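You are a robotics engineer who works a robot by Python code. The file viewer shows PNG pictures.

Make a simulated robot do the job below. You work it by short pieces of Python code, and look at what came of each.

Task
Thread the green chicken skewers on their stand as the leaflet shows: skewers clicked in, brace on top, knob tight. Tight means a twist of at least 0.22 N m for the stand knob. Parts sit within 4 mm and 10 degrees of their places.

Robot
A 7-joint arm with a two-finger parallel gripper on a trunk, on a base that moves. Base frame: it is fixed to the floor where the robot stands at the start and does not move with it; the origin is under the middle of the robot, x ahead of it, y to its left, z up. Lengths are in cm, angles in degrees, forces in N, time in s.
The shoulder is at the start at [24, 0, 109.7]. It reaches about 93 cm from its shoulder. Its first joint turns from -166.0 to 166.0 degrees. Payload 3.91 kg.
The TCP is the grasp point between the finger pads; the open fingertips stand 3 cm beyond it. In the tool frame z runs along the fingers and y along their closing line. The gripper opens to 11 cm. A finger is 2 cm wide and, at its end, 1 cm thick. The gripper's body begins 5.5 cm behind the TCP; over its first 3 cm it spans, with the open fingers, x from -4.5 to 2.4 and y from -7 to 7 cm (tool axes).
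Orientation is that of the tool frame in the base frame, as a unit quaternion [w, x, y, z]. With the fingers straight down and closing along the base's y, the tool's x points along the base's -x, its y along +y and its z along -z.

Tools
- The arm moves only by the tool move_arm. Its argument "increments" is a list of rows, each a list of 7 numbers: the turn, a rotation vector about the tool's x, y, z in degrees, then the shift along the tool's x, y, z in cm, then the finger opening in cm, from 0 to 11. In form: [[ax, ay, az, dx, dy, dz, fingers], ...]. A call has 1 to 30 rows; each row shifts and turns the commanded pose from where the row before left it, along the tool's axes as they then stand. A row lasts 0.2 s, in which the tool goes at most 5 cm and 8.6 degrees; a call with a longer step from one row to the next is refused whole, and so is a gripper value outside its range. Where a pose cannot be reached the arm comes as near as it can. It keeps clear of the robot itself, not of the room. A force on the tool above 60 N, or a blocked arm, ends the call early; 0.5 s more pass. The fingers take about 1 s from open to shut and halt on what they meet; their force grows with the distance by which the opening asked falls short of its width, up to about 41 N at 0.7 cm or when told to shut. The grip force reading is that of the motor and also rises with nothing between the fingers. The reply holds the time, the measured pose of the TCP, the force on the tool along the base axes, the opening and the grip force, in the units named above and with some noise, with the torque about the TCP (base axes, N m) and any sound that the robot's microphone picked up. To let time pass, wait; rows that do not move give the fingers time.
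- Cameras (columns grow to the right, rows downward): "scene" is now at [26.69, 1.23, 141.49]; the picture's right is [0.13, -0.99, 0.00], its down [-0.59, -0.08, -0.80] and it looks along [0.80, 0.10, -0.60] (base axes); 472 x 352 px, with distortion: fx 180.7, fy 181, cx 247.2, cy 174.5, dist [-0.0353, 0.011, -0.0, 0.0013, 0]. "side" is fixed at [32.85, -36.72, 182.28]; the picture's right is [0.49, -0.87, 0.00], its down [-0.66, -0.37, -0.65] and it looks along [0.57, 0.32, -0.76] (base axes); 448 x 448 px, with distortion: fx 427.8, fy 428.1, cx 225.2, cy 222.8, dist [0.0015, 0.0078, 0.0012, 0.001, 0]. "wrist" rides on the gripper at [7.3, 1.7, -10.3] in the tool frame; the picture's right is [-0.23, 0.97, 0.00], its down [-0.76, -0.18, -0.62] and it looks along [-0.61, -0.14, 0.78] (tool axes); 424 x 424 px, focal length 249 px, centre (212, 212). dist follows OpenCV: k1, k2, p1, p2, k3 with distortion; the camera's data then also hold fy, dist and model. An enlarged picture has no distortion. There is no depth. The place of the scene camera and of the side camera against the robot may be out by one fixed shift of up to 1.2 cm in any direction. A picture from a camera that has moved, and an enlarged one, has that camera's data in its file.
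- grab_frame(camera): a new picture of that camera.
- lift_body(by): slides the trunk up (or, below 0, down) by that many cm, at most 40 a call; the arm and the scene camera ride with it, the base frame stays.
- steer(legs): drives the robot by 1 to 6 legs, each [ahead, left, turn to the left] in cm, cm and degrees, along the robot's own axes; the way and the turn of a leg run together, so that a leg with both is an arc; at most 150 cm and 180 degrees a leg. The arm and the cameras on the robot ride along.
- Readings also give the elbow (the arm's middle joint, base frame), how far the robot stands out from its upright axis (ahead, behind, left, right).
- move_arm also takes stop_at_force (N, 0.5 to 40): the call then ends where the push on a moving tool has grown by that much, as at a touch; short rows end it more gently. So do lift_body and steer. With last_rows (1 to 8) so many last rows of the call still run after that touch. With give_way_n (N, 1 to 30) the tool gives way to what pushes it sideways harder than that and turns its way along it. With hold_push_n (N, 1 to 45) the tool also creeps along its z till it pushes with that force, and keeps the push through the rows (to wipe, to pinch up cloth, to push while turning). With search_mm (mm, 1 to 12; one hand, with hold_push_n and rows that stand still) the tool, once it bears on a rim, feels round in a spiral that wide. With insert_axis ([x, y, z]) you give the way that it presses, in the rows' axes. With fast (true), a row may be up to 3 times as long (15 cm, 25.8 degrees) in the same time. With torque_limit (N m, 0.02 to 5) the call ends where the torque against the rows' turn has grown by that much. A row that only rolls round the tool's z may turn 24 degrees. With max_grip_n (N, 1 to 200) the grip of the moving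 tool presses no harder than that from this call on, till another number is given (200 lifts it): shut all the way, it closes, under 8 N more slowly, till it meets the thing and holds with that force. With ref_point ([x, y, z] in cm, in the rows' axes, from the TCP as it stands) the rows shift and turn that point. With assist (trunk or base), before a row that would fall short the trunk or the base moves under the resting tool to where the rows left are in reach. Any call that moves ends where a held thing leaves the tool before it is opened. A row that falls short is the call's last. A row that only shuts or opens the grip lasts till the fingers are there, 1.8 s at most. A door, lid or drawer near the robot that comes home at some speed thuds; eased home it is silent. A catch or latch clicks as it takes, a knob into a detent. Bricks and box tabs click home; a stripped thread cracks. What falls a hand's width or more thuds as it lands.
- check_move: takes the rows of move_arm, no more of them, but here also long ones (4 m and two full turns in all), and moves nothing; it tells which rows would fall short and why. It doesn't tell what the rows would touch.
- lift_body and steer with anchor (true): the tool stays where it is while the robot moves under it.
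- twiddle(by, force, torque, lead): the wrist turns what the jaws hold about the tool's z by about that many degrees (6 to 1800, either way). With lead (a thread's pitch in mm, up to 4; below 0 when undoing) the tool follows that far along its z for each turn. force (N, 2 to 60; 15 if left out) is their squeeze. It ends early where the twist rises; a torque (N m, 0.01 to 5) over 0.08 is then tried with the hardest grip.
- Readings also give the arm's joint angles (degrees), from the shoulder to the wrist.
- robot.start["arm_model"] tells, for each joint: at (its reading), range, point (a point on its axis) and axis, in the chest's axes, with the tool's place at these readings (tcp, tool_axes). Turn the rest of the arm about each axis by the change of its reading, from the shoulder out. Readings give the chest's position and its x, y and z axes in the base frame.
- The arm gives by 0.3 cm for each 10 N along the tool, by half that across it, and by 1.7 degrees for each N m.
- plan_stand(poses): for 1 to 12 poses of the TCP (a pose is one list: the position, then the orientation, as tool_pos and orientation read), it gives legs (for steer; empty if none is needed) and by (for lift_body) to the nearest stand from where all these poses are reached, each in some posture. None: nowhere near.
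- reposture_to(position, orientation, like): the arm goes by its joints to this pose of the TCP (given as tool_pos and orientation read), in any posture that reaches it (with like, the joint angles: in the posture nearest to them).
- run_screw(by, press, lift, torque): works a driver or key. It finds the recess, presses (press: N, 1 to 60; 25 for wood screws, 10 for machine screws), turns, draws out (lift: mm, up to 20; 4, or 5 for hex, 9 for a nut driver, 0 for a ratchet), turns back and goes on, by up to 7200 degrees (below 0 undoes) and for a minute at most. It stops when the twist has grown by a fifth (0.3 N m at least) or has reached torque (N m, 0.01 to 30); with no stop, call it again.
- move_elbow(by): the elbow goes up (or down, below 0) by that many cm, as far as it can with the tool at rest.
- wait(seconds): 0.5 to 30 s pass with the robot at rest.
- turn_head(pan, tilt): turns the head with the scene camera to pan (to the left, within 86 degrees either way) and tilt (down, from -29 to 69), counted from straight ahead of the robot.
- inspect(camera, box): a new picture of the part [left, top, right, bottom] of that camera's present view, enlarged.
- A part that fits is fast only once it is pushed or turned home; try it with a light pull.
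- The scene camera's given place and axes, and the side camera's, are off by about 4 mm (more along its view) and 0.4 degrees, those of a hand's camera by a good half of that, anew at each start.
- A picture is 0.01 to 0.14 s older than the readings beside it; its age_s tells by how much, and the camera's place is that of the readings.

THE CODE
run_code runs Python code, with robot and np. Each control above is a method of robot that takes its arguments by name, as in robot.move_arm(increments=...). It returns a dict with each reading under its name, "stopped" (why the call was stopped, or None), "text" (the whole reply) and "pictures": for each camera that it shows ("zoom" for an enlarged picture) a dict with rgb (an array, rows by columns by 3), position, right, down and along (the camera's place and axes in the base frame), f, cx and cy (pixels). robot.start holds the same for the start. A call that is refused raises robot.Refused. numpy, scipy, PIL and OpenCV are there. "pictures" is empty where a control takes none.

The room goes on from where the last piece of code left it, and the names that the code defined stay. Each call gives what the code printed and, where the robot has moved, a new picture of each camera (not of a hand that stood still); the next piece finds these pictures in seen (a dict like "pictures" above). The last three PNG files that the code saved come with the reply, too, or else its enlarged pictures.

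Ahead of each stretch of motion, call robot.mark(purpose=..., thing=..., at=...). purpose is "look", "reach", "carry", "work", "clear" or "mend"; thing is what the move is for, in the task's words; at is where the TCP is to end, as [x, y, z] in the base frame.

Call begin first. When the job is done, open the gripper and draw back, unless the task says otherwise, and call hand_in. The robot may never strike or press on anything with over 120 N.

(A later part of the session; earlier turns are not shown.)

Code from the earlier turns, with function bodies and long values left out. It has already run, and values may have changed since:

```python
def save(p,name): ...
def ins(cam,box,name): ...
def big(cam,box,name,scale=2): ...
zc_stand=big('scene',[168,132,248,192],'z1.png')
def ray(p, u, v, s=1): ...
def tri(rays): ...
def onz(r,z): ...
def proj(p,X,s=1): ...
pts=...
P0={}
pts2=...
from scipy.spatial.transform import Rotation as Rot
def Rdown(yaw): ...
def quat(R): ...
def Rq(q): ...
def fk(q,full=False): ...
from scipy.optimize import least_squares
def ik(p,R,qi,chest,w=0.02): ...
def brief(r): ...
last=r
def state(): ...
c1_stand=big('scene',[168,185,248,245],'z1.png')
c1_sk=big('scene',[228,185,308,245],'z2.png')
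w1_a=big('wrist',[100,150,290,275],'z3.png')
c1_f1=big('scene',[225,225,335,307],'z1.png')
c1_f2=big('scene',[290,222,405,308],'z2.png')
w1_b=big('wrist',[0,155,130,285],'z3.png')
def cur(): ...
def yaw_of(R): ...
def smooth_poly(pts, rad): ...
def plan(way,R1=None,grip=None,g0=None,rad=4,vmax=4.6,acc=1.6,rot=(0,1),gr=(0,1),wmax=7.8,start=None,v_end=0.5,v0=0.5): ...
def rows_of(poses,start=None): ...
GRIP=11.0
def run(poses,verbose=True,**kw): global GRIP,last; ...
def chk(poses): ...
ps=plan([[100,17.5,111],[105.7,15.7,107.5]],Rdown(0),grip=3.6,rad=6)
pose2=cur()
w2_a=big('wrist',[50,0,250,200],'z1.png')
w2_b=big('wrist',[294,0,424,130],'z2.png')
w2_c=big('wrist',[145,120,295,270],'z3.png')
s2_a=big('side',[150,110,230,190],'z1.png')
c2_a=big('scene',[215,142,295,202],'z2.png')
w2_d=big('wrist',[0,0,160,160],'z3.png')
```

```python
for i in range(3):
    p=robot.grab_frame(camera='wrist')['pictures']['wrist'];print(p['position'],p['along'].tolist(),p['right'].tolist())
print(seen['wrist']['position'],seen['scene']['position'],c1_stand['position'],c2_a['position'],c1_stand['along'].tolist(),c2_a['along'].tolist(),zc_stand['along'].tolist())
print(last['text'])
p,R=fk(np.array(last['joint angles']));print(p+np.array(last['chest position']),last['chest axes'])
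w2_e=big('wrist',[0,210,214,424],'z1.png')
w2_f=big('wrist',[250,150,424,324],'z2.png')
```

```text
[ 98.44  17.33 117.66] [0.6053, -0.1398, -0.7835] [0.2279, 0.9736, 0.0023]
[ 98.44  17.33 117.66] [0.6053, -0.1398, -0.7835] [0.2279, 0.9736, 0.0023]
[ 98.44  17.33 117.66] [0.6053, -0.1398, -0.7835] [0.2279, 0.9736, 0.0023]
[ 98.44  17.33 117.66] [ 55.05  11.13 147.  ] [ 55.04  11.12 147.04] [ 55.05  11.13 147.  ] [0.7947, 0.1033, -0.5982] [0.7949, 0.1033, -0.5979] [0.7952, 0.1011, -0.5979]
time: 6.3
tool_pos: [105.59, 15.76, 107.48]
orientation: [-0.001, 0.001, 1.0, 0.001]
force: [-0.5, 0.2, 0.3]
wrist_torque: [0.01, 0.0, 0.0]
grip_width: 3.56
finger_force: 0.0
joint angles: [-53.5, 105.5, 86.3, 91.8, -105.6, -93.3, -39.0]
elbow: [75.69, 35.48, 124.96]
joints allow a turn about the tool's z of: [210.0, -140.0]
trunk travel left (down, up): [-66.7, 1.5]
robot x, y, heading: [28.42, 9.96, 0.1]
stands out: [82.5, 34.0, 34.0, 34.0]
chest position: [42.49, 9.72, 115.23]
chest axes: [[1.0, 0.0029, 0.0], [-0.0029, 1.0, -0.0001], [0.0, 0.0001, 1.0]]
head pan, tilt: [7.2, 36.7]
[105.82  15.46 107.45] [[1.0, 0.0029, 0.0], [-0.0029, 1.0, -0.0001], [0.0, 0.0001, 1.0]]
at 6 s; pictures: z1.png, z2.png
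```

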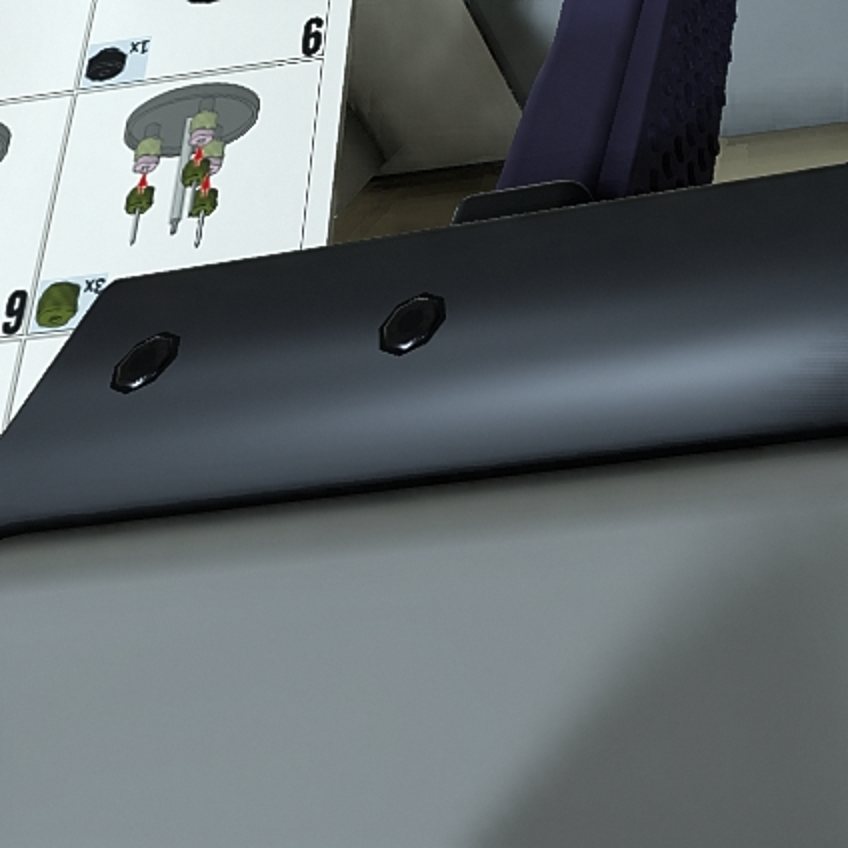

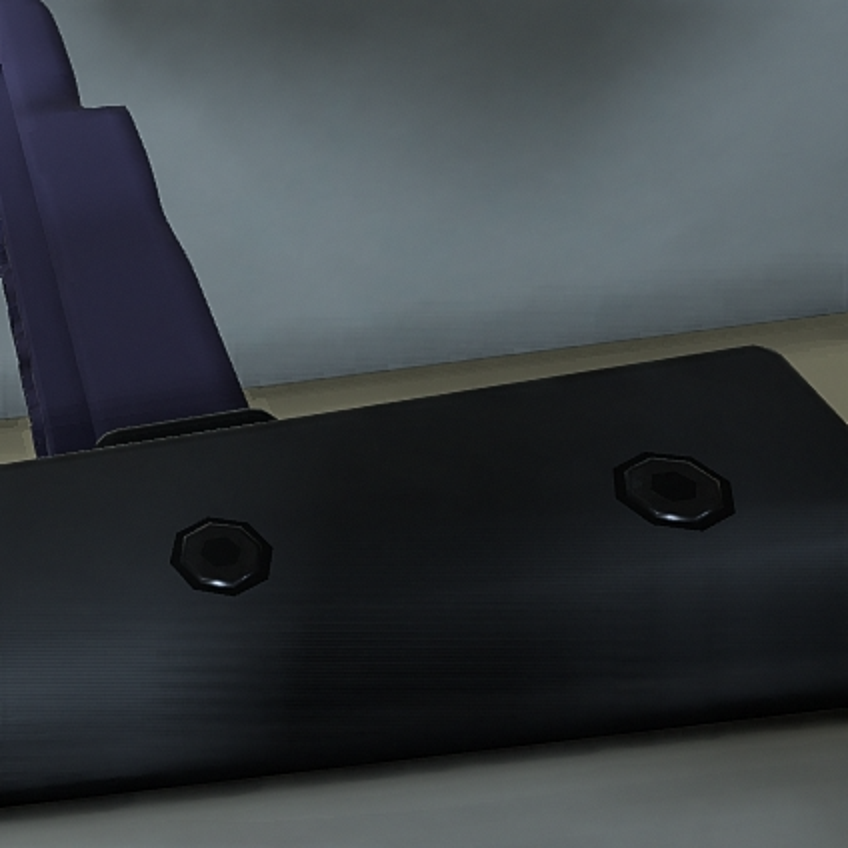

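```python
def camR(p):
    M=np.array([p['right'],p['down'],p['along']],float).T
    U,_,Vt=np.linalg.svd(M);return U@Vt
a_=np.radians(13.15);t_=np.radians(38.5)
Mn_R=np.array([[-np.sin(a_),np.cos(a_),0],[-np.cos(t_)*np.cos(a_),-np.cos(t_)*np.sin(a_),-np.sin(t_)],[-np.sin(t_)*np.cos(a_),-np.sin(t_)*np.sin(a_),np.cos(t_)]]).T
Mn_p=np.array([7.25,1.68,-10.26])
for p,(tp,tR) in ((robot.start['pictures']['wrist'],(np.array(robot.start['tool_pos']),Rq(robot.start['orientation']))),(w1_a,(np.array([71.18,33.92,111.99]),Rq([-0.001,-0.002,1,0]))),(w2_a,pose2)):
    print(tR.T@(p['position']-tp),np.degrees(Rot.from_matrix(tR.T@camR(p)@Mn_R.T).as_rotvec()))
ST={}  # wrist stations: name -> (p,R) of tool
def station(name,pic,pose):
    Rc=camR(pic)@Mn_R.T
    R=Rot.from_matrix([Rc,pose[1]]).mean().as_matrix()
    p=0.5*(pic['position']-R@Mn_p)+0.5*pose[0]
    ST[name]=(p,R)
station('w1',w1_a,(np.array([71.18,33.92,111.99]),Rq([-0.001,-0.002,1,0])))
station('w2',w2_a,pose2)
OBS=[]  # (cam, station, pic, u, v, point, sigma_px)
def ob(cam,st,pic,d,sig=2.0):
    for k,(u,v) in d.items(): OBS.append((cam,st,{a:b for a,b in pic.items() if a!='rgb'},u,v,k,sig))
for k,v in {**pts,**pts2}.items():
    for p,u,w in v:
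        cam='side' if abs(p['position'][2]-182.28)<0.1 else 'scene'
        ob(cam,'c0' if cam=='scene' else None,p,{k:(u,w)},4.0 if (k=='sockC' and cam=='side') else 2.0)
ob('scene','c1',c1_stand,{'post_top':(366,50),'post_sh':(375,92),'sockA':(357,505),'sockB':(599,340),'sockC':(344,284)})
ob('scene','c1',c1_sk,{'tip1':(284,35),'tip2':(472,59),'tip3':(665,85),'col1':(276,356),'col2':(440,380),'col3':(608,406),'onion1':(356,574),'ch1':(741,374),'chC':(654,620)})
ob('scene','c1',c1_f1,{'red1':(147,189),'chA':(118,324),'chB':(328,264),'chC':(498,109),'chD':(572,290),'chE':(695,541),'chF':(804,388),'knob':(256,460),'red2':(461,491),'red3':(683,188),'onion1':(286,78)})
ob('scene','c1',c1_f2,{'br1':(310,76),'brC':(434,147),'br2':(533,110),'br3':(466,265),'onion2':(404,421),'onion3':(507,617),'chG':(728,565),'chF':(243,389),'red3':(129,201)})
ob('wrist','w1',w1_a,{'chA':(190,327),'red1':(256,430),'onion1':(196,550),'sockA':(679,461)})
ob('wrist','w1',w1_b,{'chE':(116,235),'red2':(430,186),'knob':(668,139),'chD':(116,431),'chB':(423,448),'brC':(116,737),'br1':(44,802)},3)
OBS=[o for o in OBS if not (o[1]=='w1' and o[5] in('chD','chB','br1'))]
ob('wrist','w1',w1_b,{'chF':(116,431),'chD':(423,448),'br2':(44,802)},3)
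ob('wrist','w2',w2_a,{'tip1':(703,645),'tip2':(377,698),'tip3':(72,749),'col1':(696,411),'col2':(497,449),'col3':(306,485),'onion1':(494,123),'chC':(105,162)})
ob('wrist','w2',w2_b,{'sockB':(251,367)},3)
ob('wrist','w2',w2_c,{'tip1':(401,182)})
ob('wrist','w2',w2_d,{'red3':(39,209),'chC':(397,204),'ch2':(201,757),'col3':(647,606)},3)
ob('side',None,s2_a,{'tip1':(455,648),'tip2':(653,737),'tip3':(859,829)})
ob('scene','c1',c2_a,{'tip1':(436,538),'tip2':(626,562),'tip3':(821,588)})
# tool-fixed features: ('T',kind,sx,sy,width,station)
def T(kind,sx,sy,w,st): return ('T',kind,sx,sy,w,st)
ob('wrist','w2',w2_c,{T('pad',1,1,3.56,'w2'):(544,178),T('pad',1,-1,3.56,'w2'):(191,254),T('pad',-1,-1,3.56,'w2'):(245,402)},3)
ob('wrist','w1',w1_a,{T('pad',1,-1,11.02,'w1'):(94,267),T('pad',-1,-1,11.02,'w1'):(153,377)},3)
ob('side',None,s2_a,{T('pad',1,1,3.56,'w2'):(351,539),T('pad',-1,1,3.56,'w2'):(393,493),T('pad',1,-1,3.56,'w2'):(480,591),T('si',1,1,0,'w2'):(261,246),T('si',1,-1,0,'w2'):(448,316),T('so',1,-1,0,'w2'):(527,346)})
ob('scene','c1',c2_a,{T('pad',1,1,3.56,'w2'):(376,468),T('pad',1,-1,3.56,'w2'):(499,480),T('so',1,1,0,'w2'):(270,221),T('si',1,-1,0,'w2'):(532,242),T('so',1,-1,0,'w2'):(611,248)})
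ob('wrist','w2',w2_e,{T('so',1,-1,0,'w2'):(145,362),T('si',1,-1,0,'w2'):(412,323)},4)
ob('wrist','w2',w2_f,{T('si',1,1,0,'w2'):(221,555),T('so',1,1,0,'w2'):(674,490)},4)
from scipy.sparse import lil_matrix
CAL={'side':np.zeros(6),'scene':np.zeros(6),'wrist':np.zeros(6),'tool':np.array([1,0,3,2.4,2.8,-6.3,5.2])}
PT=dict(P0)
def dT(v): return v[:3],Rot.from_rotvec(np.radians(v[3:])).as_matrix()
def toolpose(st,C):
    p,R=ST[st];dp,dR=dT(C.get(st,np.zeros(6)));return p+dp,dR@R
def campose(cam,st,pic,C):
    dp,dR=dT(C[cam])
    if cam=='wrist':
        p,R=toolpose(st,C);return p+R@(Mn_p+dp),R@Mn_R@dR
    R=camR(pic);p=np.array(pic['position'])
    if cam=='scene' and st in C:
        a,b=dT(C[st]);p=p+a;R=b@R
    return p+dp,R@dR
def toolpt(k,C):
    _,kind,sx,sy,w,st=k;t=C['tool']
    l={'pad':[sx*t[0],sy*(w/2+t[1]),t[2]],'si':[t[3],sy*t[4],t[5]],'so':[t[3],sy*t[6],t[5]]}[kind]
    p,R=toolpose(st,C);return p+R@np.array(l)
def pr(pic,cp,X,s=2):
    d=cp[1].T@(X-cp[0]);u=pic['cx']+pic['f']*d[0]/d[2];v=pic['cy']+pic['f']*d[1]/d[2]
    return np.array([(u+.5)*s-.5,(v+.5)*s-.5])
GROUPS=[['tip1','tip2','tip3'],['col1','col2','col3'],['sockA','sockB','sockC'],['brC','br1','br2','br3'],['ch1','ch2','chA','chB','chC','chD','chE','chF','chG'],['onion1','onion2','onion3'],['red1','red2','red3']]
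EXTRA=[]
def BA(show=True):
    global CAL,PT
    for o in OBS:
        if o[1] and o[1] not in CAL: CAL[o[1]]=np.zeros(6)
        if isinstance(o[5],tuple) and o[5][5] not in CAL: CAL[o[5][5]]=np.zeros(6)
    ck=list(CAL);pk=list(PT)
    x0=np.concatenate([CAL[k] for k in ck]+[PT[k] for k in pk])
    def un(x):
        C={};i=0
        for k in ck: n=len(CAL[k]);C[k]=x[i:i+n];i+=n
        return C,{k:x[i+3*j:i+3*j+3] for j,k in enumerate(pk)}
    def f(x,only=False):
        C,P=un(x);r=[];cache={}
        for cam,st,pic,u,v,k,sig in OBS:
            key=(cam,st,tuple(pic['position']))
            if key not in cache: cache[key]=campose(cam,st,pic,C)
            X=toolpt(k,C) if isinstance(k,tuple) else P[k]
            r.append((pr(pic,cache[key],X)-(u,v))/(1 if only else sig))
        if only: return np.array(r)
        for k in ck:
            if k in('side','scene'): r.append(C[k]/[.9,.9,.9,.4,.4,.4])
            elif k=='wrist': r.append(C[k]/[.25,.25,.25,.25,.25,.25])
            elif k=='tool': r.append((C[k]-[1,0,3,2.4,2.8,-6.3,5.2])/[.05,.1,.04,.2,2,2,2])
            elif k[0]=='c': r.append(C[k]/[.08,.08,.05,.03,.03,.08])
            else: r.append(C[k]/[.05,.05,.05,.08,.08,.08])
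        for g in GROUPS:
            z=np.array([P[k][2] for k in g]);r.append((z-z.mean())/(0.08 if g[0]=='ch1' else 0.02))
        m=(P['sockA']+P['sockB']+P['sockC'])/3
        r.append((P['post_top'][:2]-m[:2])/.02);r.append((P['post_sh'][:2]-m[:2])/.02)
        d=np.array([np.linalg.norm(P[k][:2]-m[:2]) for k in('sockA','sockB','sockC')]+[np.linalg.norm(P[k][:2]-P['brC'][:2]) for k in('br1','br2','br3')]);r.append((d-d.mean())/.015)
        for e in EXTRA: r.append(np.atleast_1d(e(C,P)))
        return np.concatenate(r)
    s=least_squares(f,x0,loss='soft_l1',f_scale=1.5,max_nfev=25)
    CAL,PT=un(s.x);e=f(s.x,True)
    if show:
        print('rms',np.sqrt((e**2).mean()))
        for o,ee in zip(OBS,e):
            if np.linalg.norm(ee)>2.5*o[6]: print('  out',o[0],o[1],o[5],ee)
        for k in CAL: print(k,CAL[k])
        for k in PT: print(k,PT[k])
import time;t=time.time();BA();print(time.time()-t)
```

```text
[  7.21   1.64 -10.36] [0.03 0.01 0.02]
[  7.34   1.61 -10.1 ] [ 0.04 -0.21  0.12]
[  7.17   1.58 -10.16] [-0.04 -0.06 -0.09]
rms 0.7753433038314702
side [ 0.    0.17  0.18 -0.11  0.02 -0.01]
scene [ 0.81  0.02 -0.69 -0.24  0.03 -0.31]
wrist [ 0.22 -0.01 -1.17 -0.36 -0.09 -0.01]
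tool [ 0.97  0.11  1.91  2.41  2.52 -7.55  4.61]
c0 [ 0.05  0.02  0.    0.01 -0.01  0.  ]
c1 [-0.03 -0.02 -0.01 -0.01  0.01  0.  ]
w1 [ 0.02 -0.03  0.16 -0.08 -0.08 -0.02]
w2 [-0.1   0.01  0.45 -0.01  0.06 -0.01]
post_top [102.58  35.15 102.18]
post_sh [102.58  35.15 100.37]
sockA [96.66 35.91 86.64]
sockB [104.89  29.65  86.64]
sockC [106.19  39.9   86.64]
tip1 [106.    15.8  102.19]
tip2 [105.65   9.84 102.19]
tip3 [105.31   3.87 102.19]
col1 [105.99  15.78  86.74]
col2 [105.67   9.83  86.73]
col3 [105.32   3.87  86.73]
brC [ 99.48 -20.26  85.97]
br1 [102.76 -15.27  85.97]
br2 [102.18 -25.58  85.97]
br3 [ 93.52 -19.91  85.97]
onion1 [98.29 12.18 85.32]
ch1 [107.23  -0.83  86.98]
red1 [91.8  17.75 85.3 ]
chA [85.03 17.8  86.92]
chB [88.59  9.71 86.93]
chC [96.8   2.58 86.91]
chD [88.87 -0.19 86.91]
chE [80.14 -3.89 86.88]
knob [81.09 11.86 86.1 ]
red2 [81.35  4.15 85.3 ]
red3 [95.09 -5.62 85.3 ]
chF [86.16 -8.76 86.9 ]
onion2 [ 86.54 -15.61  85.32]
onion3 [ 79.82 -17.45  85.32]
chG [ 82.06 -25.44  86.92]
ch2 [106.12  -8.9   86.94]
14.990426301956177
at 6 s; pictures: none, as the robot has not moved
```

```python
import inspect as _i
TOOLSIG=np.array([.05,.15,3,.3,2,2,2])
def BA(show=True,fix=()):
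    global CAL,PT
    for o in OBS:
        if o[1] and o[1] not in CAL: CAL[o[1]]=np.zeros(6)
        if isinstance(o[5],tuple) and o[5][5] not in CAL: CAL[o[5][5]]=np.zeros(6)
    ck=list(CAL);pk=list(PT)
    x0=np.concatenate([CAL[k] for k in ck]+[PT[k] for k in pk])
    def un(x):
        C={};i=0
        for k in ck: n=len(CAL[k]);C[k]=x[i:i+n];i+=n
        return C,{k:x[i+3*j:i+3*j+3] for j,k in enumerate(pk)}
    keys={};idx=[]
    for o in OBS:
        key=(o[0],o[1],tuple(o[2]['position']))
        if key not in keys: keys[key]=(len(keys),o)
        idx.append(keys[key][0])
    F=np.array([[o[2]['f'],o[2]['cx'],o[2]['cy']] for o in OBS]);UV=np.array([[o[3],o[4]] for o in OBS],float);SG=np.array([o[6] for o in OBS])[:,None]
    def f(x,only=False):
        C,P=un(x)
        cps=[campose(o[0],o[1],o[2],C) for _,o in keys.values()]
        cp=np.array([c[0] for c in cps])[idx];cR=np.array([c[1] for c in cps])[idx]
        X=np.array([toolpt(o[5],C) if isinstance(o[5],tuple) else P[o[5]] for o in OBS])
        d=np.einsum('nji,nj->ni',cR,X-cp)
        e=((F[:,1:]+F[:,:1]*d[:,:2]/d[:,2:])+.5)*2-.5-UV
        if only: return e
        r=[(e/SG).ravel()]
        for k in ck:
            if k in('side','scene'): r.append(C[k]/[.9,.9,.9,.4,.4,.4])
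            elif k=='wrist': r.append(C[k]/[.25,.25,.25,.25,.25,.25])
            elif k=='tool': r.append((C[k]-[1,0,3,2.4,2.8,-6.3,5.2])/TOOLSIG)
            elif k[0]=='c': r.append(C[k]/[.08,.08,.05,.03,.03,.08])
            else: r.append(C[k]/[.05,.05,.05,.08,.08,.08])
        for g in GROUPS:
            z=np.array([P[k][2] for k in g]);r.append((z-z.mean())/(0.08 if g[0]=='ch1' else 0.02))
        m=(P['sockA']+P['sockB']+P['sockC'])/3
        r.append((P['post_top'][:2]-m[:2])/.02);r.append((P['post_sh'][:2]-m[:2])/.02)
        d=np.array([np.linalg.norm(P[k][:2]-m[:2]) for k in('sockA','sockB','sockC')]+[np.linalg.norm(P[k][:2]-P['brC'][:2]) for k in('br1','br2','br3')]);r.append((d-d.mean())/.015)
        for ex in EXTRA: r.append(np.atleast_1d(ex(C,P)))
        return np.concatenate(r)
    s=least_squares(f,x0,max_nfev=20)
    CAL,PT=un(s.x);e=f(s.x,True)
    cov=np.linalg.inv(s.jac.T@s.jac);sd=un(np.sqrt(np.diag(cov)))
    if show:
        print('rms',np.sqrt((e**2).mean()),'cost',s.cost)
        for o,ee in zip(OBS,e):
            if np.linalg.norm(ee)>2*o[6]: print('  out',o[0],o[1],o[5],ee)
        for k in CAL: print(k,CAL[k],'+-',sd[0][k])
        for k in PT:
            if show is True or k in show: print(k,PT[k],'+-',sd[1][k])
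BA()
```

```text
rms 0.5672542227153388 cost 16.0732708563804
side [ 0.03 -0.01 -0.79 -0.23 -0.01 -0.01] +- [0.25 0.27 0.32 0.12 0.12 0.09]
scene [ 0.83 -0.12 -1.92 -0.36 -0.06 -0.28] +- [0.17 0.15 0.26 0.1  0.12 0.09]
wrist [ 0.15 -0.03 -0.2  -0.18  0.02 -0.01] +- [0.04 0.02 0.23 0.12 0.09 0.09]
tool [ 0.97  0.09  2.86  2.35  2.52 -6.57  4.61] +- [0.02 0.02 0.24 0.04 0.02 0.23 0.03]
c0 [-0.01  0.    0.    0.   -0.    0.  ] +- [0.07 0.07 0.05 0.03 0.03 0.06]
c1 [ 0.01 -0.   -0.01 -0.    0.    0.01] +- [0.07 0.07 0.05 0.03 0.03 0.06]
w1 [-0.01  0.    0.01  0.01  0.01 -0.01] +- [0.05 0.05 0.05 0.07 0.07 0.07]
w2 [ 0.   -0.   -0.   -0.03 -0.03 -0.  ] +- [0.05 0.05 0.05 0.06 0.07 0.07]
post_top [102.77  35.3  100.62] +- [0.1  0.07 0.25]
post_sh [102.77  35.3   98.79] +- [0.1  0.07 0.25]
sockA [96.83 36.07 84.98] +- [0.1  0.08 0.26]
sockB [105.07  29.77  84.98] +- [0.09 0.07 0.26]
sockC [106.41  40.06  84.98] +- [0.11 0.09 0.26]
tip1 [106.17  15.81 100.67] +- [0.06 0.05 0.25]
tip2 [105.82   9.83 100.67] +- [0.07 0.06 0.25]
tip3 [105.49   3.83 100.67] +- [0.07 0.06 0.25]
col1 [106.16  15.82  85.1 ] +- [0.09 0.07 0.26]
col2 [105.84   9.83  85.1 ] +- [0.09 0.07 0.26]
col3 [105.49   3.84  85.1 ] +- [0.09 0.07 0.26]
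brC [ 99.69 -20.4   84.28] +- [0.11 0.11 0.27]
br1 [102.98 -15.39  84.28] +- [0.11 0.1  0.27]
br2 [102.4  -25.75  84.28] +- [0.12 0.12 0.27]
br3 [ 93.71 -20.06  84.28] +- [0.1  0.11 0.27]
onion1 [98.41 12.19 83.71] +- [0.08 0.06 0.26]
ch1 [107.43  -0.88  85.35] +- [0.12 0.08 0.26]
red1 [91.91 17.79 83.69] +- [0.1  0.07 0.26]
chA [85.11 17.83 85.32] +- [0.09 0.07 0.26]
chB [88.7   9.71 85.32] +- [0.1  0.08 0.26]
chC [96.93  2.54 85.3 ] +- [0.08 0.07 0.26]
chD [88.97 -0.25 85.31] +- [0.09 0.08 0.26]
chE [80.2  -3.97 85.3 ] +- [0.09 0.09 0.26]
knob [81.14 11.85 84.54] +- [0.1  0.07 0.27]
red2 [81.42  4.1  83.69] +- [0.09 0.08 0.26]
red3 [95.22 -5.69 83.69] +- [0.09 0.09 0.26]
chF [86.26 -8.86 85.3 ] +- [0.1  0.09 0.26]
onion2 [ 86.64 -15.74  83.71] +- [0.11 0.11 0.26]
onion3 [ 79.9  -17.59  83.71] +- [0.11 0.11 0.26]
chG [ 82.16 -25.62  85.31] +- [0.12 0.13 0.26]
ch2 [106.3   -8.98  85.31] +- [0.1  0.09 0.26]
at 6 s; pictures: none, as the robot has not moved
```

```python
def est():
    # best estimate of present tool pose from the readings and the wrist camera's data
    pic=robot.grab_frame(camera='wrist')['pictures']['wrist']
    station('_',pic,cur());return ST.pop('_')
def grip(g,**kw):
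    global last,GRIP
    r=robot.move_arm(increments=[[0,0,0,0,0,0,g]],**kw);last=r;GRIP=g;brief(r);return r
ZG=97.4
robot.mark(purpose='reach',thing='first skewer',at=[106.17,15.81,ZG])
ps=plan([[106.17,15.81,103],[106.17,15.81,ZG]],Rdown(0),grip=2.0,rad=2,vmax=3,acc=1.2)
r=run(ps);print(est()[0])
w3_a=big('wrist',[130,60,290,280],'z1.png')
s3_a=big('side',[160,140,240,220],'z2.png')
```

```text
{'stopped': None, 'time': 8.0, 'tool_pos': [106.2, 15.95, 97.51], 'orientation': [0.003, 0.001, 1.0, -0.002], 'force': [-0.3, -0.1, 0.7], 'wrist_torque': [-0.02, -0.01, 0.04], 'grip_width': 1.97, 'finger_force': 0.1, 'joint angles': [-53.4, 98.1, 93.5, 94.1, -97.8, -85.5, -39.9], 'elbow': [76.34, 36.45, 120.15], 'chest position': [42.4, 9.83, 115.33], 'robot x, y, heading': [28.42, 9.96, 0.1]}
  >> ["joints allow a turn about the tool's z of: [210.0, -140.0]"]
   rows 6 err [0.03 0.14 0.11] rot err [-0.23 -0.34 -0.11]
[106.3   15.96  97.53]
at 8 s; pictures: scene, wrist, side, z1.png, z2.png
```

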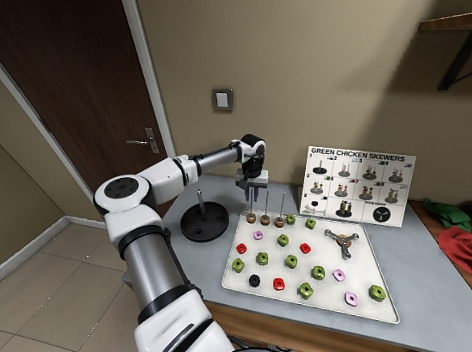

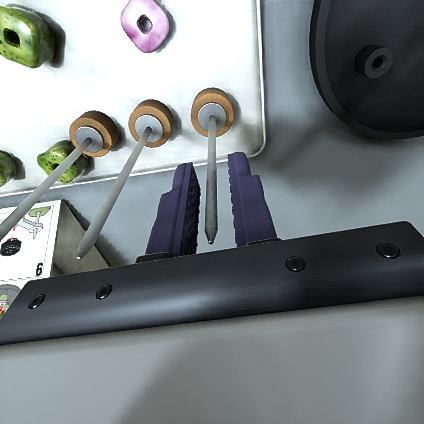

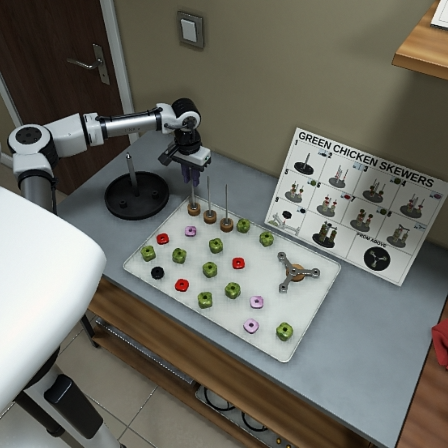

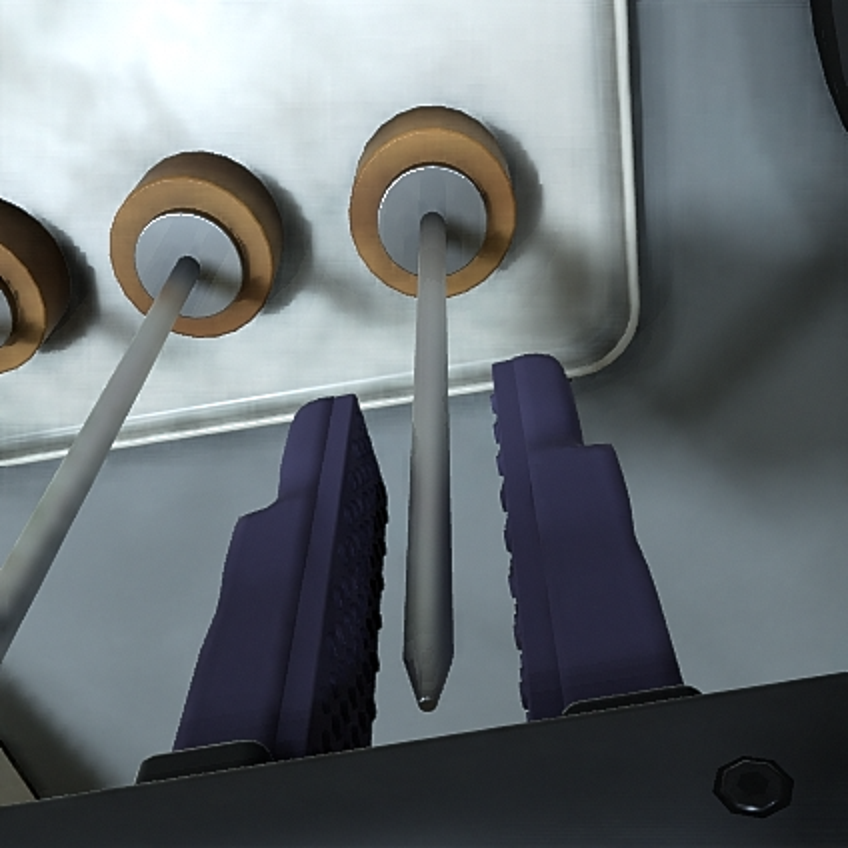

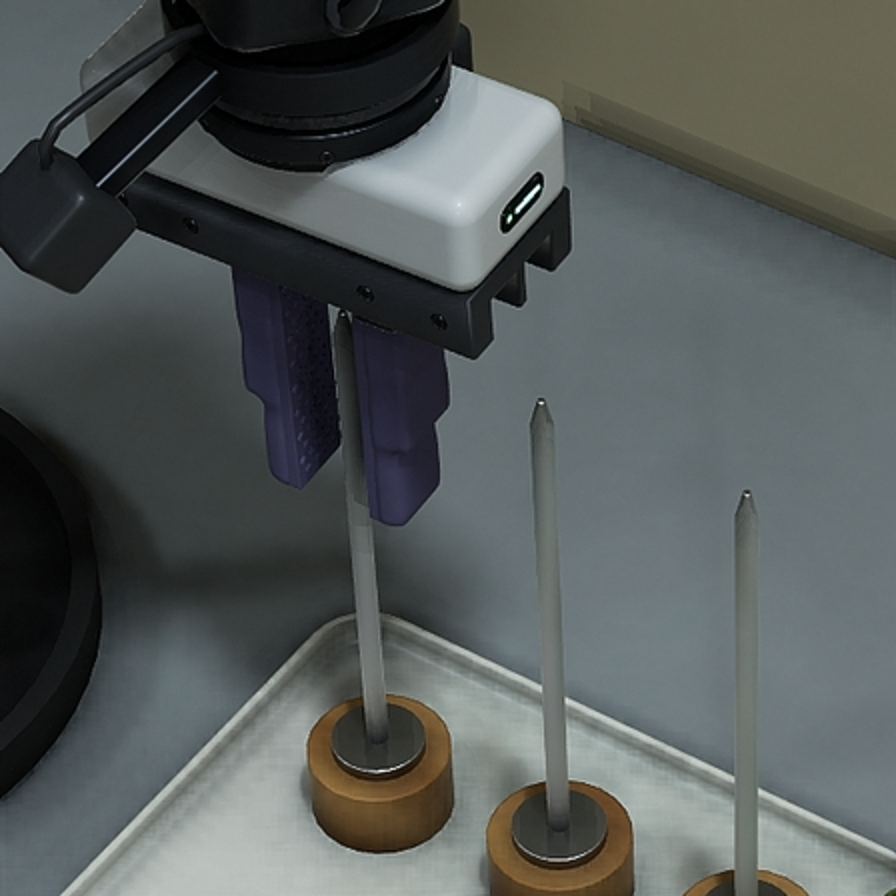

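```python
station('w3',w3_a,cur())
ob('wrist','w3',w3_a,{'tip1':(427,703),'col1':(432,220),'col2':(189,264),T('pad',1,1,1.97,'w3'):(493,364),T('pad',1,-1,1.97,'w3'):(353,394),T('pad',-1,-1,1.97,'w3'):(386,492)})
ob('side',None,s3_a,{T('si',1,1,0,'w3'):(191,225),T('si',1,-1,0,'w3'):(365,293),T('so',1,-1,0,'w3'):(438,321),T('pad',1,1,1.97,'w3'):(301,489),'tip1':(343,313),'tip2':(541,401),'tip3':(746,493)})
BA(show=('tip1','col1','sockA','sockB','sockC','post_top'))
p,R=toolpose('w3',CAL);print(p,np.degrees(Rot.from_matrix(R@Rdown(0).T).as_rotvec()),R.T@(PT['tip1']-p),R.T@(PT['col1']-p))
w3_b=big('wrist',[330,20,424,114],'z1.png')
w3_c=big('wrist',[0,0,190,190],'z2.png')
```

```text
rms 0.626586676864431 cost 20.025023242243986
side [ 0.05 -0.03 -0.81 -0.22 -0.03 -0.  ] +- [0.24 0.26 0.32 0.12 0.12 0.09]
scene [ 0.86 -0.13 -1.92 -0.37 -0.09 -0.27] +- [0.16 0.15 0.26 0.1  0.11 0.09]
wrist [ 0.14 -0.04 -0.2  -0.2   0.05  0.  ] +- [0.04 0.02 0.23 0.11 0.08 0.09]
tool [ 0.96  0.1   2.86  2.36  2.52 -6.58  4.59] +- [0.01 0.01 0.24 0.04 0.02 0.23 0.03]
c0 [-0.01 -0.    0.    0.   -0.    0.  ] +- [0.07 0.07 0.05 0.03 0.03 0.06]
c1 [ 0.02  0.   -0.01 -0.    0.    0.01] +- [0.07 0.07 0.05 0.03 0.03 0.06]
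w1 [-0.01  0.01  0.    0.02  0.02 -0.  ] +- [0.05 0.05 0.05 0.07 0.07 0.07]
w2 [ 0.01  0.01 -0.01 -0.01 -0.01 -0.  ] +- [0.04 0.04 0.04 0.06 0.07 0.07]
w3 [-0.   -0.02  0.01 -0.04 -0.02 -0.  ] +- [0.04 0.04 0.04 0.07 0.07 0.08]
post_top [102.79  35.33 100.6 ] +- [0.08 0.07 0.25]
sockA [96.85 36.1  84.97] +- [0.09 0.07 0.26]
sockB [105.09  29.8   84.97] +- [0.08 0.06 0.26]
sockC [106.43  40.09  84.97] +- [0.09 0.08 0.26]
tip1 [106.19  15.83 100.65] +- [0.05 0.04 0.24]
col1 [106.18  15.85  85.07] +- [0.07 0.05 0.25]
[106.3   15.94  97.55] [-0.26 -0.4  -0.12] [ 0.08 -0.12 -3.11] [ 0.2  -0.03 12.47]
at 8 s; pictures: z1.png, z2.png
```

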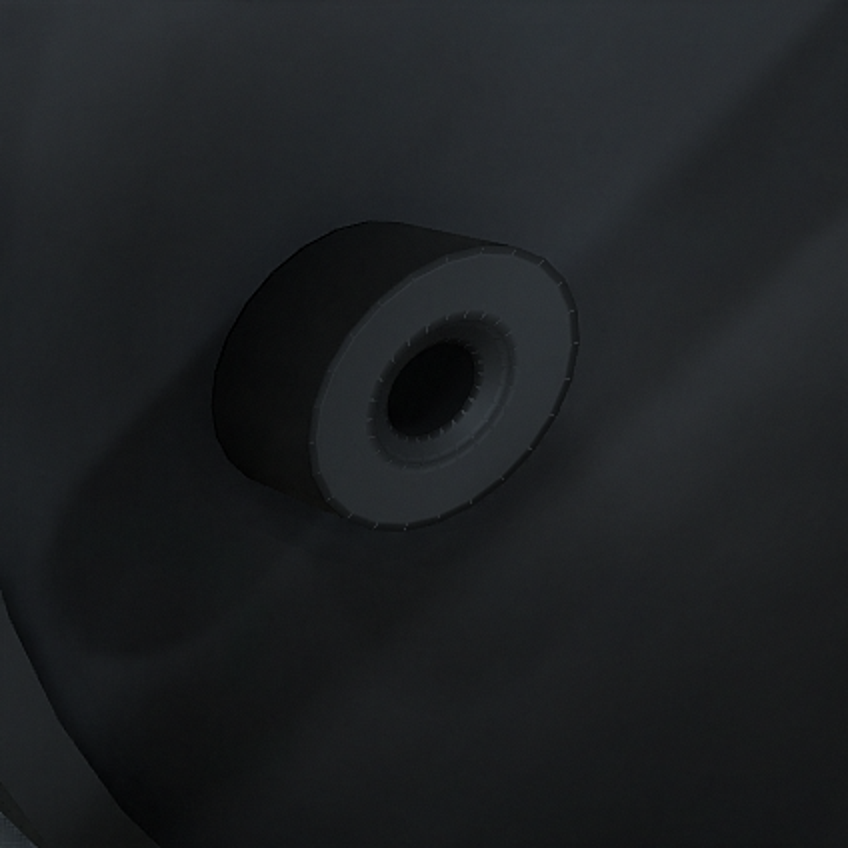

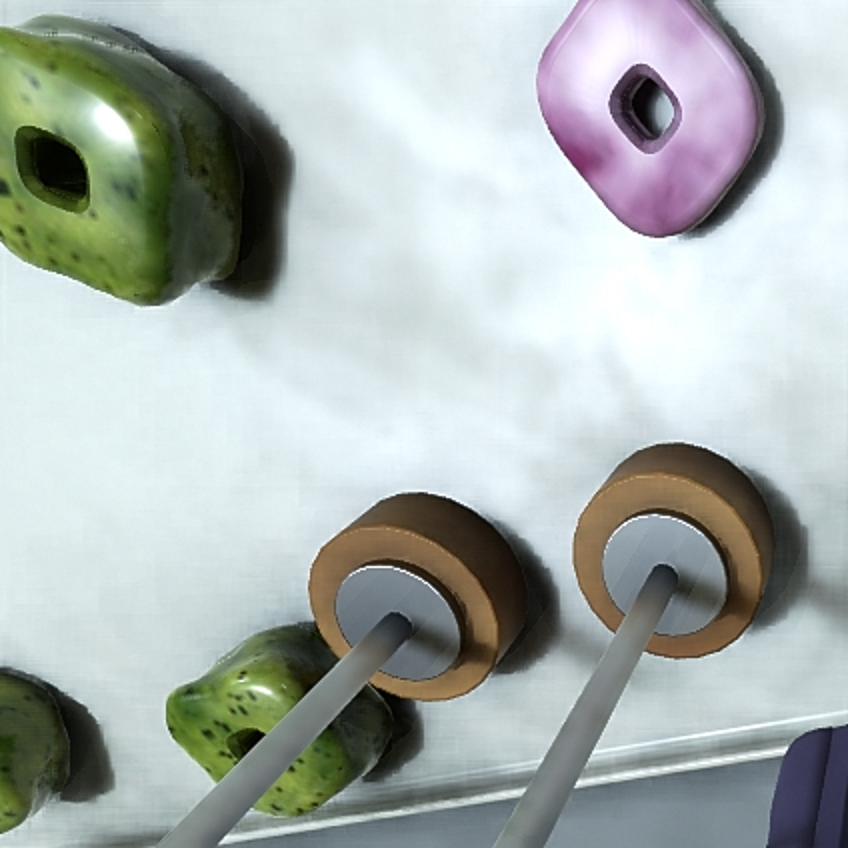

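```python
ob('wrist','w3',w3_b,{'sockB':(443,391)},3)
ob('wrist','w3',w3_c,{'onion1':(645,108),'chC':(52,169),'col2':(664,575),'col3':(398,623)},2.5)
EST=toolpose('w3',CAL)
def cur(): return EST[0].copy(),EST[1].copy()
def meas(): return np.array(last['tool_pos'],float),Rq(last['orientation'])
def est():
    pic=robot.grab_frame(camera='wrist')['pictures']['wrist']
    station('_',pic,meas());return ST.pop('_')
def update(pred,K):
    global EST
    m=est()
    dp=m[0]-pred[0];dr=Rot.from_matrix(m[1]@pred[1].T).as_rotvec()
    if np.linalg.norm(dp)>0.45: K=1
    EST=(pred[0]+K*dp,Rot.from_rotvec(K*dr).as_matrix()@pred[1])
    return dp,np.degrees(dr)
def run(poses,verbose=True,K=0.65,**kw):
    global last,GRIP
    rows=rows_of(poses)
    assert len(rows)<=30,len(rows)
    r=robot.move_arm(increments=rows,**kw);last=r;GRIP=poses[-1][2]
    dp,dr=update(poses[-1][:2],1 if r['stopped'] else K)
    if verbose:
        print({k:r[k] for k in ('stopped','time','tool_pos','force','wrist_torque','grip_width','finger_force','joint angles','elbow')})
        extra=[l for l in r['text'].split('\n') if not any(l.startswith(k) for k in ('time','tool_pos','orientation','force:','wrist_torque','grip_width','finger_force','joint angles','joints allow','elbow','trunk travel','robot x','stands out','chest','head pan'))]
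        if extra: print('  >>',extra)
        print('   rows',len(rows),'meas-target',dp,dr,'EST',EST[0])
    return r
def grip(g,**kw):
    p,R=cur();return run([(p,R,g)],K=0.3,**kw)
robot.mark(purpose='reach',thing='first skewer',at=[106.22,15.84,97.5])
r=run([(np.array([106.22,15.84,97.5]),Rdown(0),1.2)])
r=grip(0)
robot.mark(purpose='carry',thing='first skewer',at=[106.43,40.09,100.5])
p,R=cur()
r=run(plan([p+[0,0,3.6]],Rdown(0),vmax=2,acc=1.0))
w4_a=big('wrist',[140,60,290,270],'z1.png')
s4_a=big('side',[160,140,240,220],'z2.png')
c4_a=big('scene',[215,170,295,230],'z3.png')
```

```text
{'stopped': None, 'time': 8.8, 'tool_pos': [106.29, 15.9, 97.47], 'force': [-0.1, -0.2, 0.4], 'wrist_torque': [0.01, -0.01, -0.02], 'grip_width': 1.14, 'finger_force': 0.0, 'joint angles': [-52.9, 98.2, 93.8, 93.8, -97.9, -86.0, -40.6], 'elbow': [76.68, 36.45, 120.14]}
   rows 1 meas-target [-0.01 -0.02 -0.03] [0.17 0.19 0.5 ] EST [106.22  15.82  97.48]
{'stopped': None, 'time': 9.6, 'tool_pos': [106.3, 15.89, 97.46], 'force': [-0.4, 0.7, -0.2], 'wrist_torque': [-0.01, -0.02, 0.01], 'grip_width': 0.52, 'finger_force': 40.8, 'joint angles': [-52.9, 98.1, 93.8, 93.8, -97.9, -86.0, -40.6], 'elbow': [76.68, 36.45, 120.14]}
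  >> ['mean force: [-0.12, 0.13, 0.32]']
   rows 1 meas-target [ 0.   -0.03 -0.01] [-0.01  0.07  0.12] EST [106.22  15.82  97.48]
{'stopped': None, 'time': 10.6, 'tool_pos': [106.42, 15.85, 101.11], 'force': [-0.7, 0.6, -0.3], 'wrist_torque': [0.07, -0.01, 0.01], 'grip_width': 0.52, 'finger_force': 41.1, 'joint angles': [-52.8, 101.1, 91.2, 92.9, -101.1, -88.5, -39.5], 'elbow': [76.51, 36.1, 121.82]}
   rows 3 meas-target [ 0.19 -0.01 -0.04] [ 0.06  0.21 -0.07] EST [106.34  15.81 101.05]
at 11 s; pictures: scene, wrist, side, z1.png, z2.png, z3.png
```

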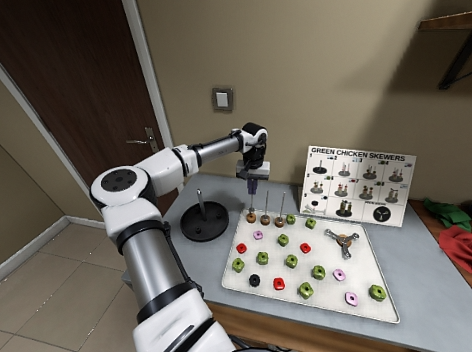

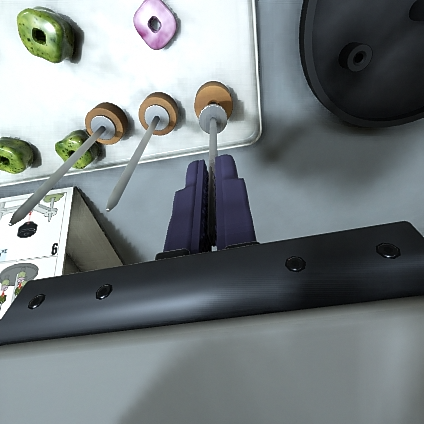

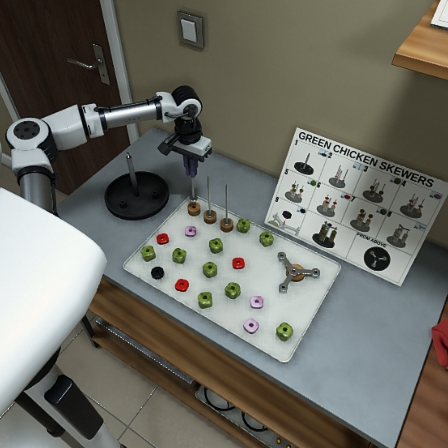

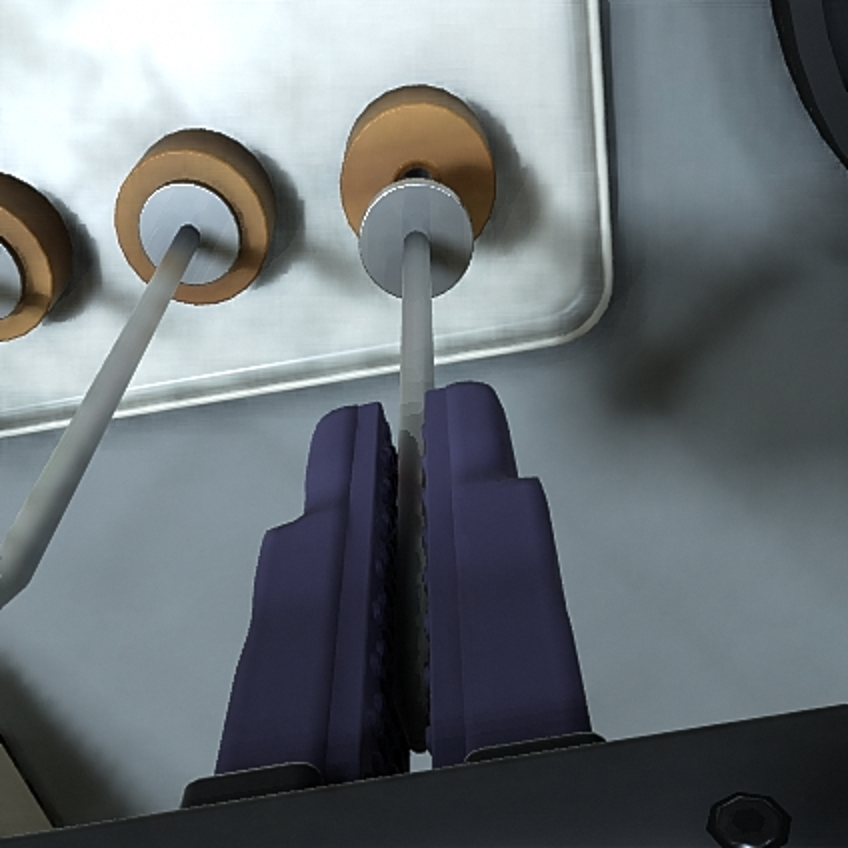

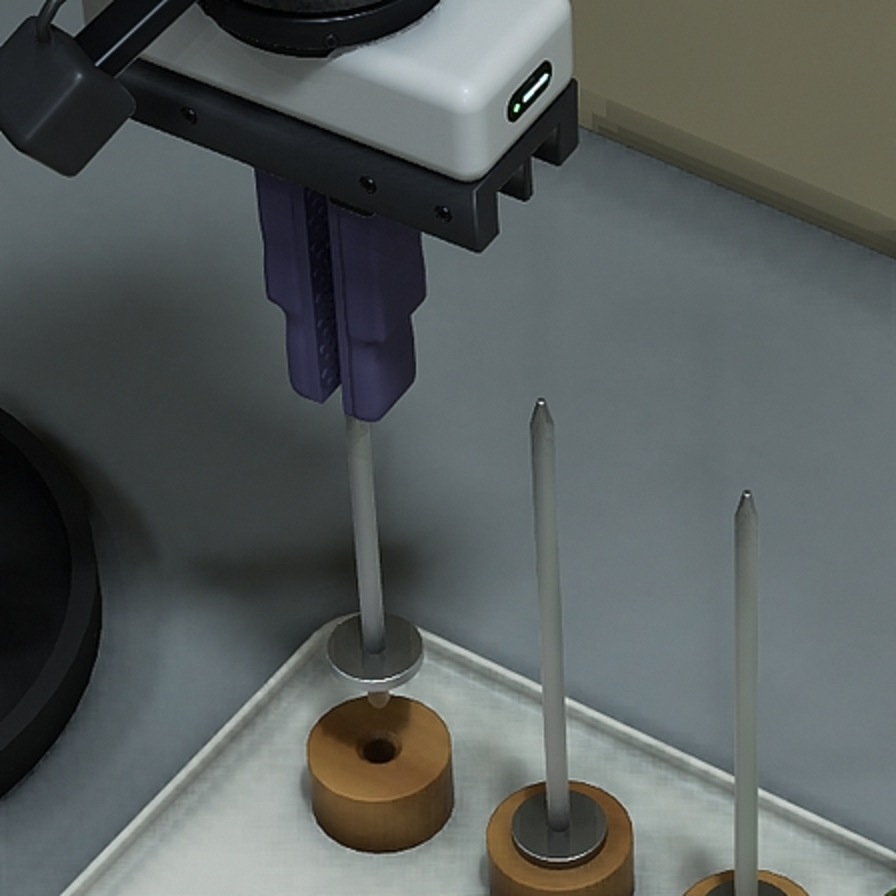

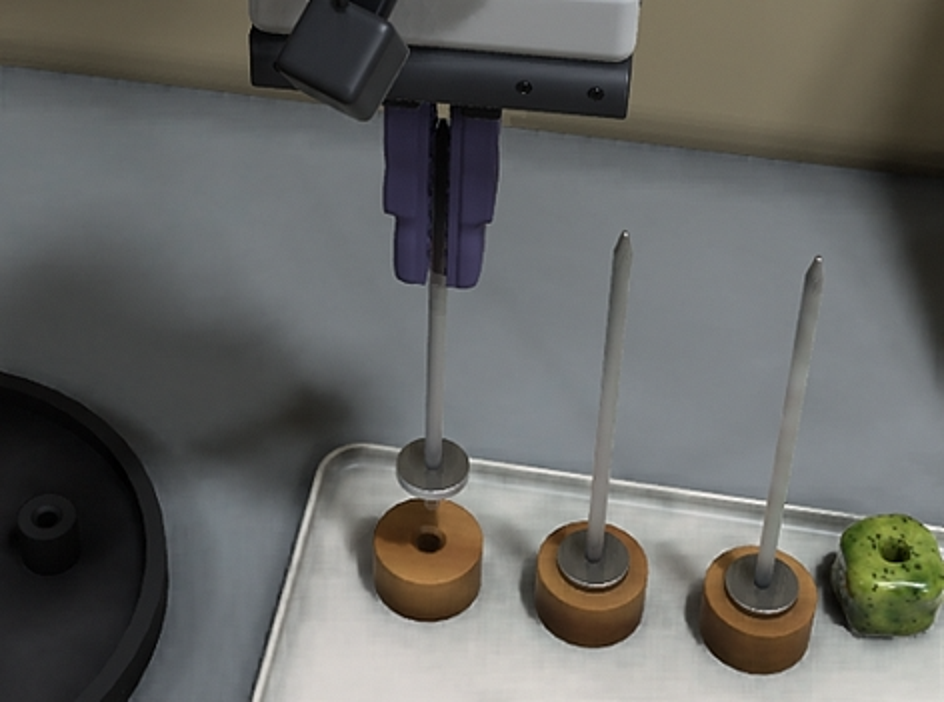

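```python
def cray(pic,u,v,cam,st=None,pose=None,s=2):
    # calibrated ray
    u=(u+.5)/s-.5;v=(v+.5)/s-.5
    if cam=='wrist':
        p,R=pose if pose is not None else toolpose(st,CAL)
        dp,dR=dT(CAL['wrist']);o,Rc=p+R@(Mn_p+dp),R@Mn_R@dR
    elif cam=='scene': o,Rc=campose('scene','c1',SCN(pic),CAL)
    else: o,Rc=campose('side',None,pic,CAL)
    d=Rc@np.array([(u-pic['cx'])/pic['f'],(v-pic['cy'])/pic['f'],1]);return o,d/np.linalg.norm(d)
def SCN(pic):
    return pic
def cproj(pic,X,cam,pose=None,s=2):
    if cam=='wrist':
        p,R=pose if pose is not None else cur()
        dp,dR=dT(CAL['wrist']);cp=(p+R@(Mn_p+dp),R@Mn_R@dR)
    elif cam=='scene': cp=campose('scene','c1',SCN(pic),CAL)
    else: cp=campose('side',None,pic,CAL)
    return pr(pic,cp,np.array(X,float),s)
print(c4_a['position'],c4_a['along'].tolist(),cproj(c4_a,PT['tip2'],'scene'),cproj(c4_a,PT['tip3'],'scene'),cproj(c4_a,PT['sockB'],'scene'))
station('w4',w4_a,meas())
ob('wrist','w4',w4_a,{'col2':(189,235),'h_col':(416,240)})
ob('side',None,s4_a,{T('si',1,1,0,'w4'):(191,115),T('si',1,-1,0,'w4'):(368,184),T('so',1,-1,0,'w4'):(443,213),'h_col':(375,648),'h_foot':(379,704),'hold1':(379,746)})
ob('scene','c4',c4_a,{T('si',1,-1,0,'w4'):(524,87),T('so',1,-1,0,'w4'):(597,93),'h_col':(433,464),'h_foot':(431,506),'hold1':(429,540),'tip2':(625,233),'tip3':(819,258),'sockB':(48,517),'col2':(594,557),'col3':(763,583),'ch1':(895,550)})
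for k in('h_col','h_foot','hold1'): PT[k]=np.array([106.2,15.8,87.])
BA(show=('h_col','h_foot','hold1','col1','sockA','sockB','sockC','post_top'))
p,R=toolpose('w4',CAL);print(p,np.degrees(Rot.from_matrix(R@Rdown(0).T).as_rotvec()),R.T@(PT['h_col']-p),R.T@(PT['h_foot']-p))
```

```text
[ 55.06  11.12 146.97] [0.7949, 0.1034, -0.5979] [625.38 233.63] [818.93 258.61] [ 46.25 517.13]
rms 0.6388195204546386 cost 25.180240791626343
side [ 0.04 -0.07 -0.8  -0.2  -0.04 -0.03] +- [0.23 0.24 0.31 0.11 0.11 0.08]
scene [ 0.85 -0.13 -1.92 -0.35 -0.12 -0.29] +- [0.15 0.14 0.25 0.1  0.11 0.08]
wrist [ 0.14 -0.04 -0.2  -0.2   0.06 -0.03] +- [0.04 0.02 0.23 0.1  0.08 0.09]
tool [ 0.96  0.1   2.87  2.35  2.52 -6.57  4.6 ] +- [0.01 0.01 0.24 0.04 0.02 0.23 0.02]
c0 [-0.01 -0.01  0.    0.    0.   -0.01] +- [0.07 0.07 0.05 0.03 0.03 0.06]
c1 [ 0.02 -0.   -0.01 -0.    0.    0.01] +- [0.06 0.06 0.04 0.03 0.03 0.06]
w1 [-0.    0.02  0.01  0.03  0.01  0.  ] +- [0.05 0.05 0.05 0.07 0.07 0.07]
w2 [ 0.04  0.03  0.01  0.   -0.03 -0.  ] +- [0.03 0.03 0.04 0.06 0.06 0.07]
w3 [ 0.01 -0.    0.03 -0.07 -0.01  0.02] +- [0.03 0.03 0.04 0.06 0.07 0.07]
w4 [-0.05 -0.05 -0.04  0.02  0.02 -0.01] +- [0.04 0.03 0.04 0.07 0.07 0.08]
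c4 [-0.01  0.01  0.    0.   -0.    0.01] +- [0.06 0.06 0.05 0.03 0.03 0.07]
post_top [102.82  35.36 100.6 ] +- [0.07 0.06 0.24]
sockA [96.88 36.13 84.97] +- [0.08 0.07 0.25]
sockB [105.13  29.84  84.97] +- [0.07 0.06 0.25]
sockC [106.46  40.14  84.97] +- [0.09 0.07 0.25]
col1 [106.21  15.87  85.08] +- [0.06 0.05 0.25]
h_col [106.32  15.79  88.55] +- [0.08 0.05 0.27]
h_foot [106.42  15.85  86.24] +- [0.17 0.1  0.32]
hold1 [106.28  15.88  84.61] +- [0.18 0.1  0.33]
[106.36  15.76 101.  ] [ 0.08  0.22 -0.08] [-0.01  0.01 12.44] [-0.12  0.07 14.76]
at 11 s; pictures: none, as the robot has not moved
```

```python
EST=toolpose('w4',CAL)
C_=PT['sockC'];B_=PT['sockB'];A_=PT['sockA']
robot.mark(purpose='carry',thing='first skewer',at=[C_[0],C_[1],97.6])
ps=plan([[108.2,29,101.6],[C_[0],C_[1],100.4]],Rdown(0),rad=12)
r=run(ps)
w5_a=big('wrist',[100,20,280,200],'z1.png')
s5_a=big('side',[98,135,178,215],'z2.png')
c5_a=big('scene',[168,175,248,235],'z3.png')
```

```text
{'stopped': None, 'time': 12.6, 'tool_pos': [106.23, 40.24, 100.49], 'force': [0.2, -0.5, 0.7], 'wrist_torque': [-0.02, 0.0, 0.0], 'grip_width': 0.52, 'finger_force': 41.1, 'joint angles': [-65.9, 98.7, 92.3, 73.0, -99.0, -90.1, -6.6], 'elbow': [69.87, 41.15, 120.17]}
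   rows 8 meas-target [-0.2   0.07  0.12] [-0.04 -0.26 -0.08] EST [106.33  40.18 100.48]
at 13 s; pictures: scene, wrist, side, z1.png, z2.png, z3.png
```

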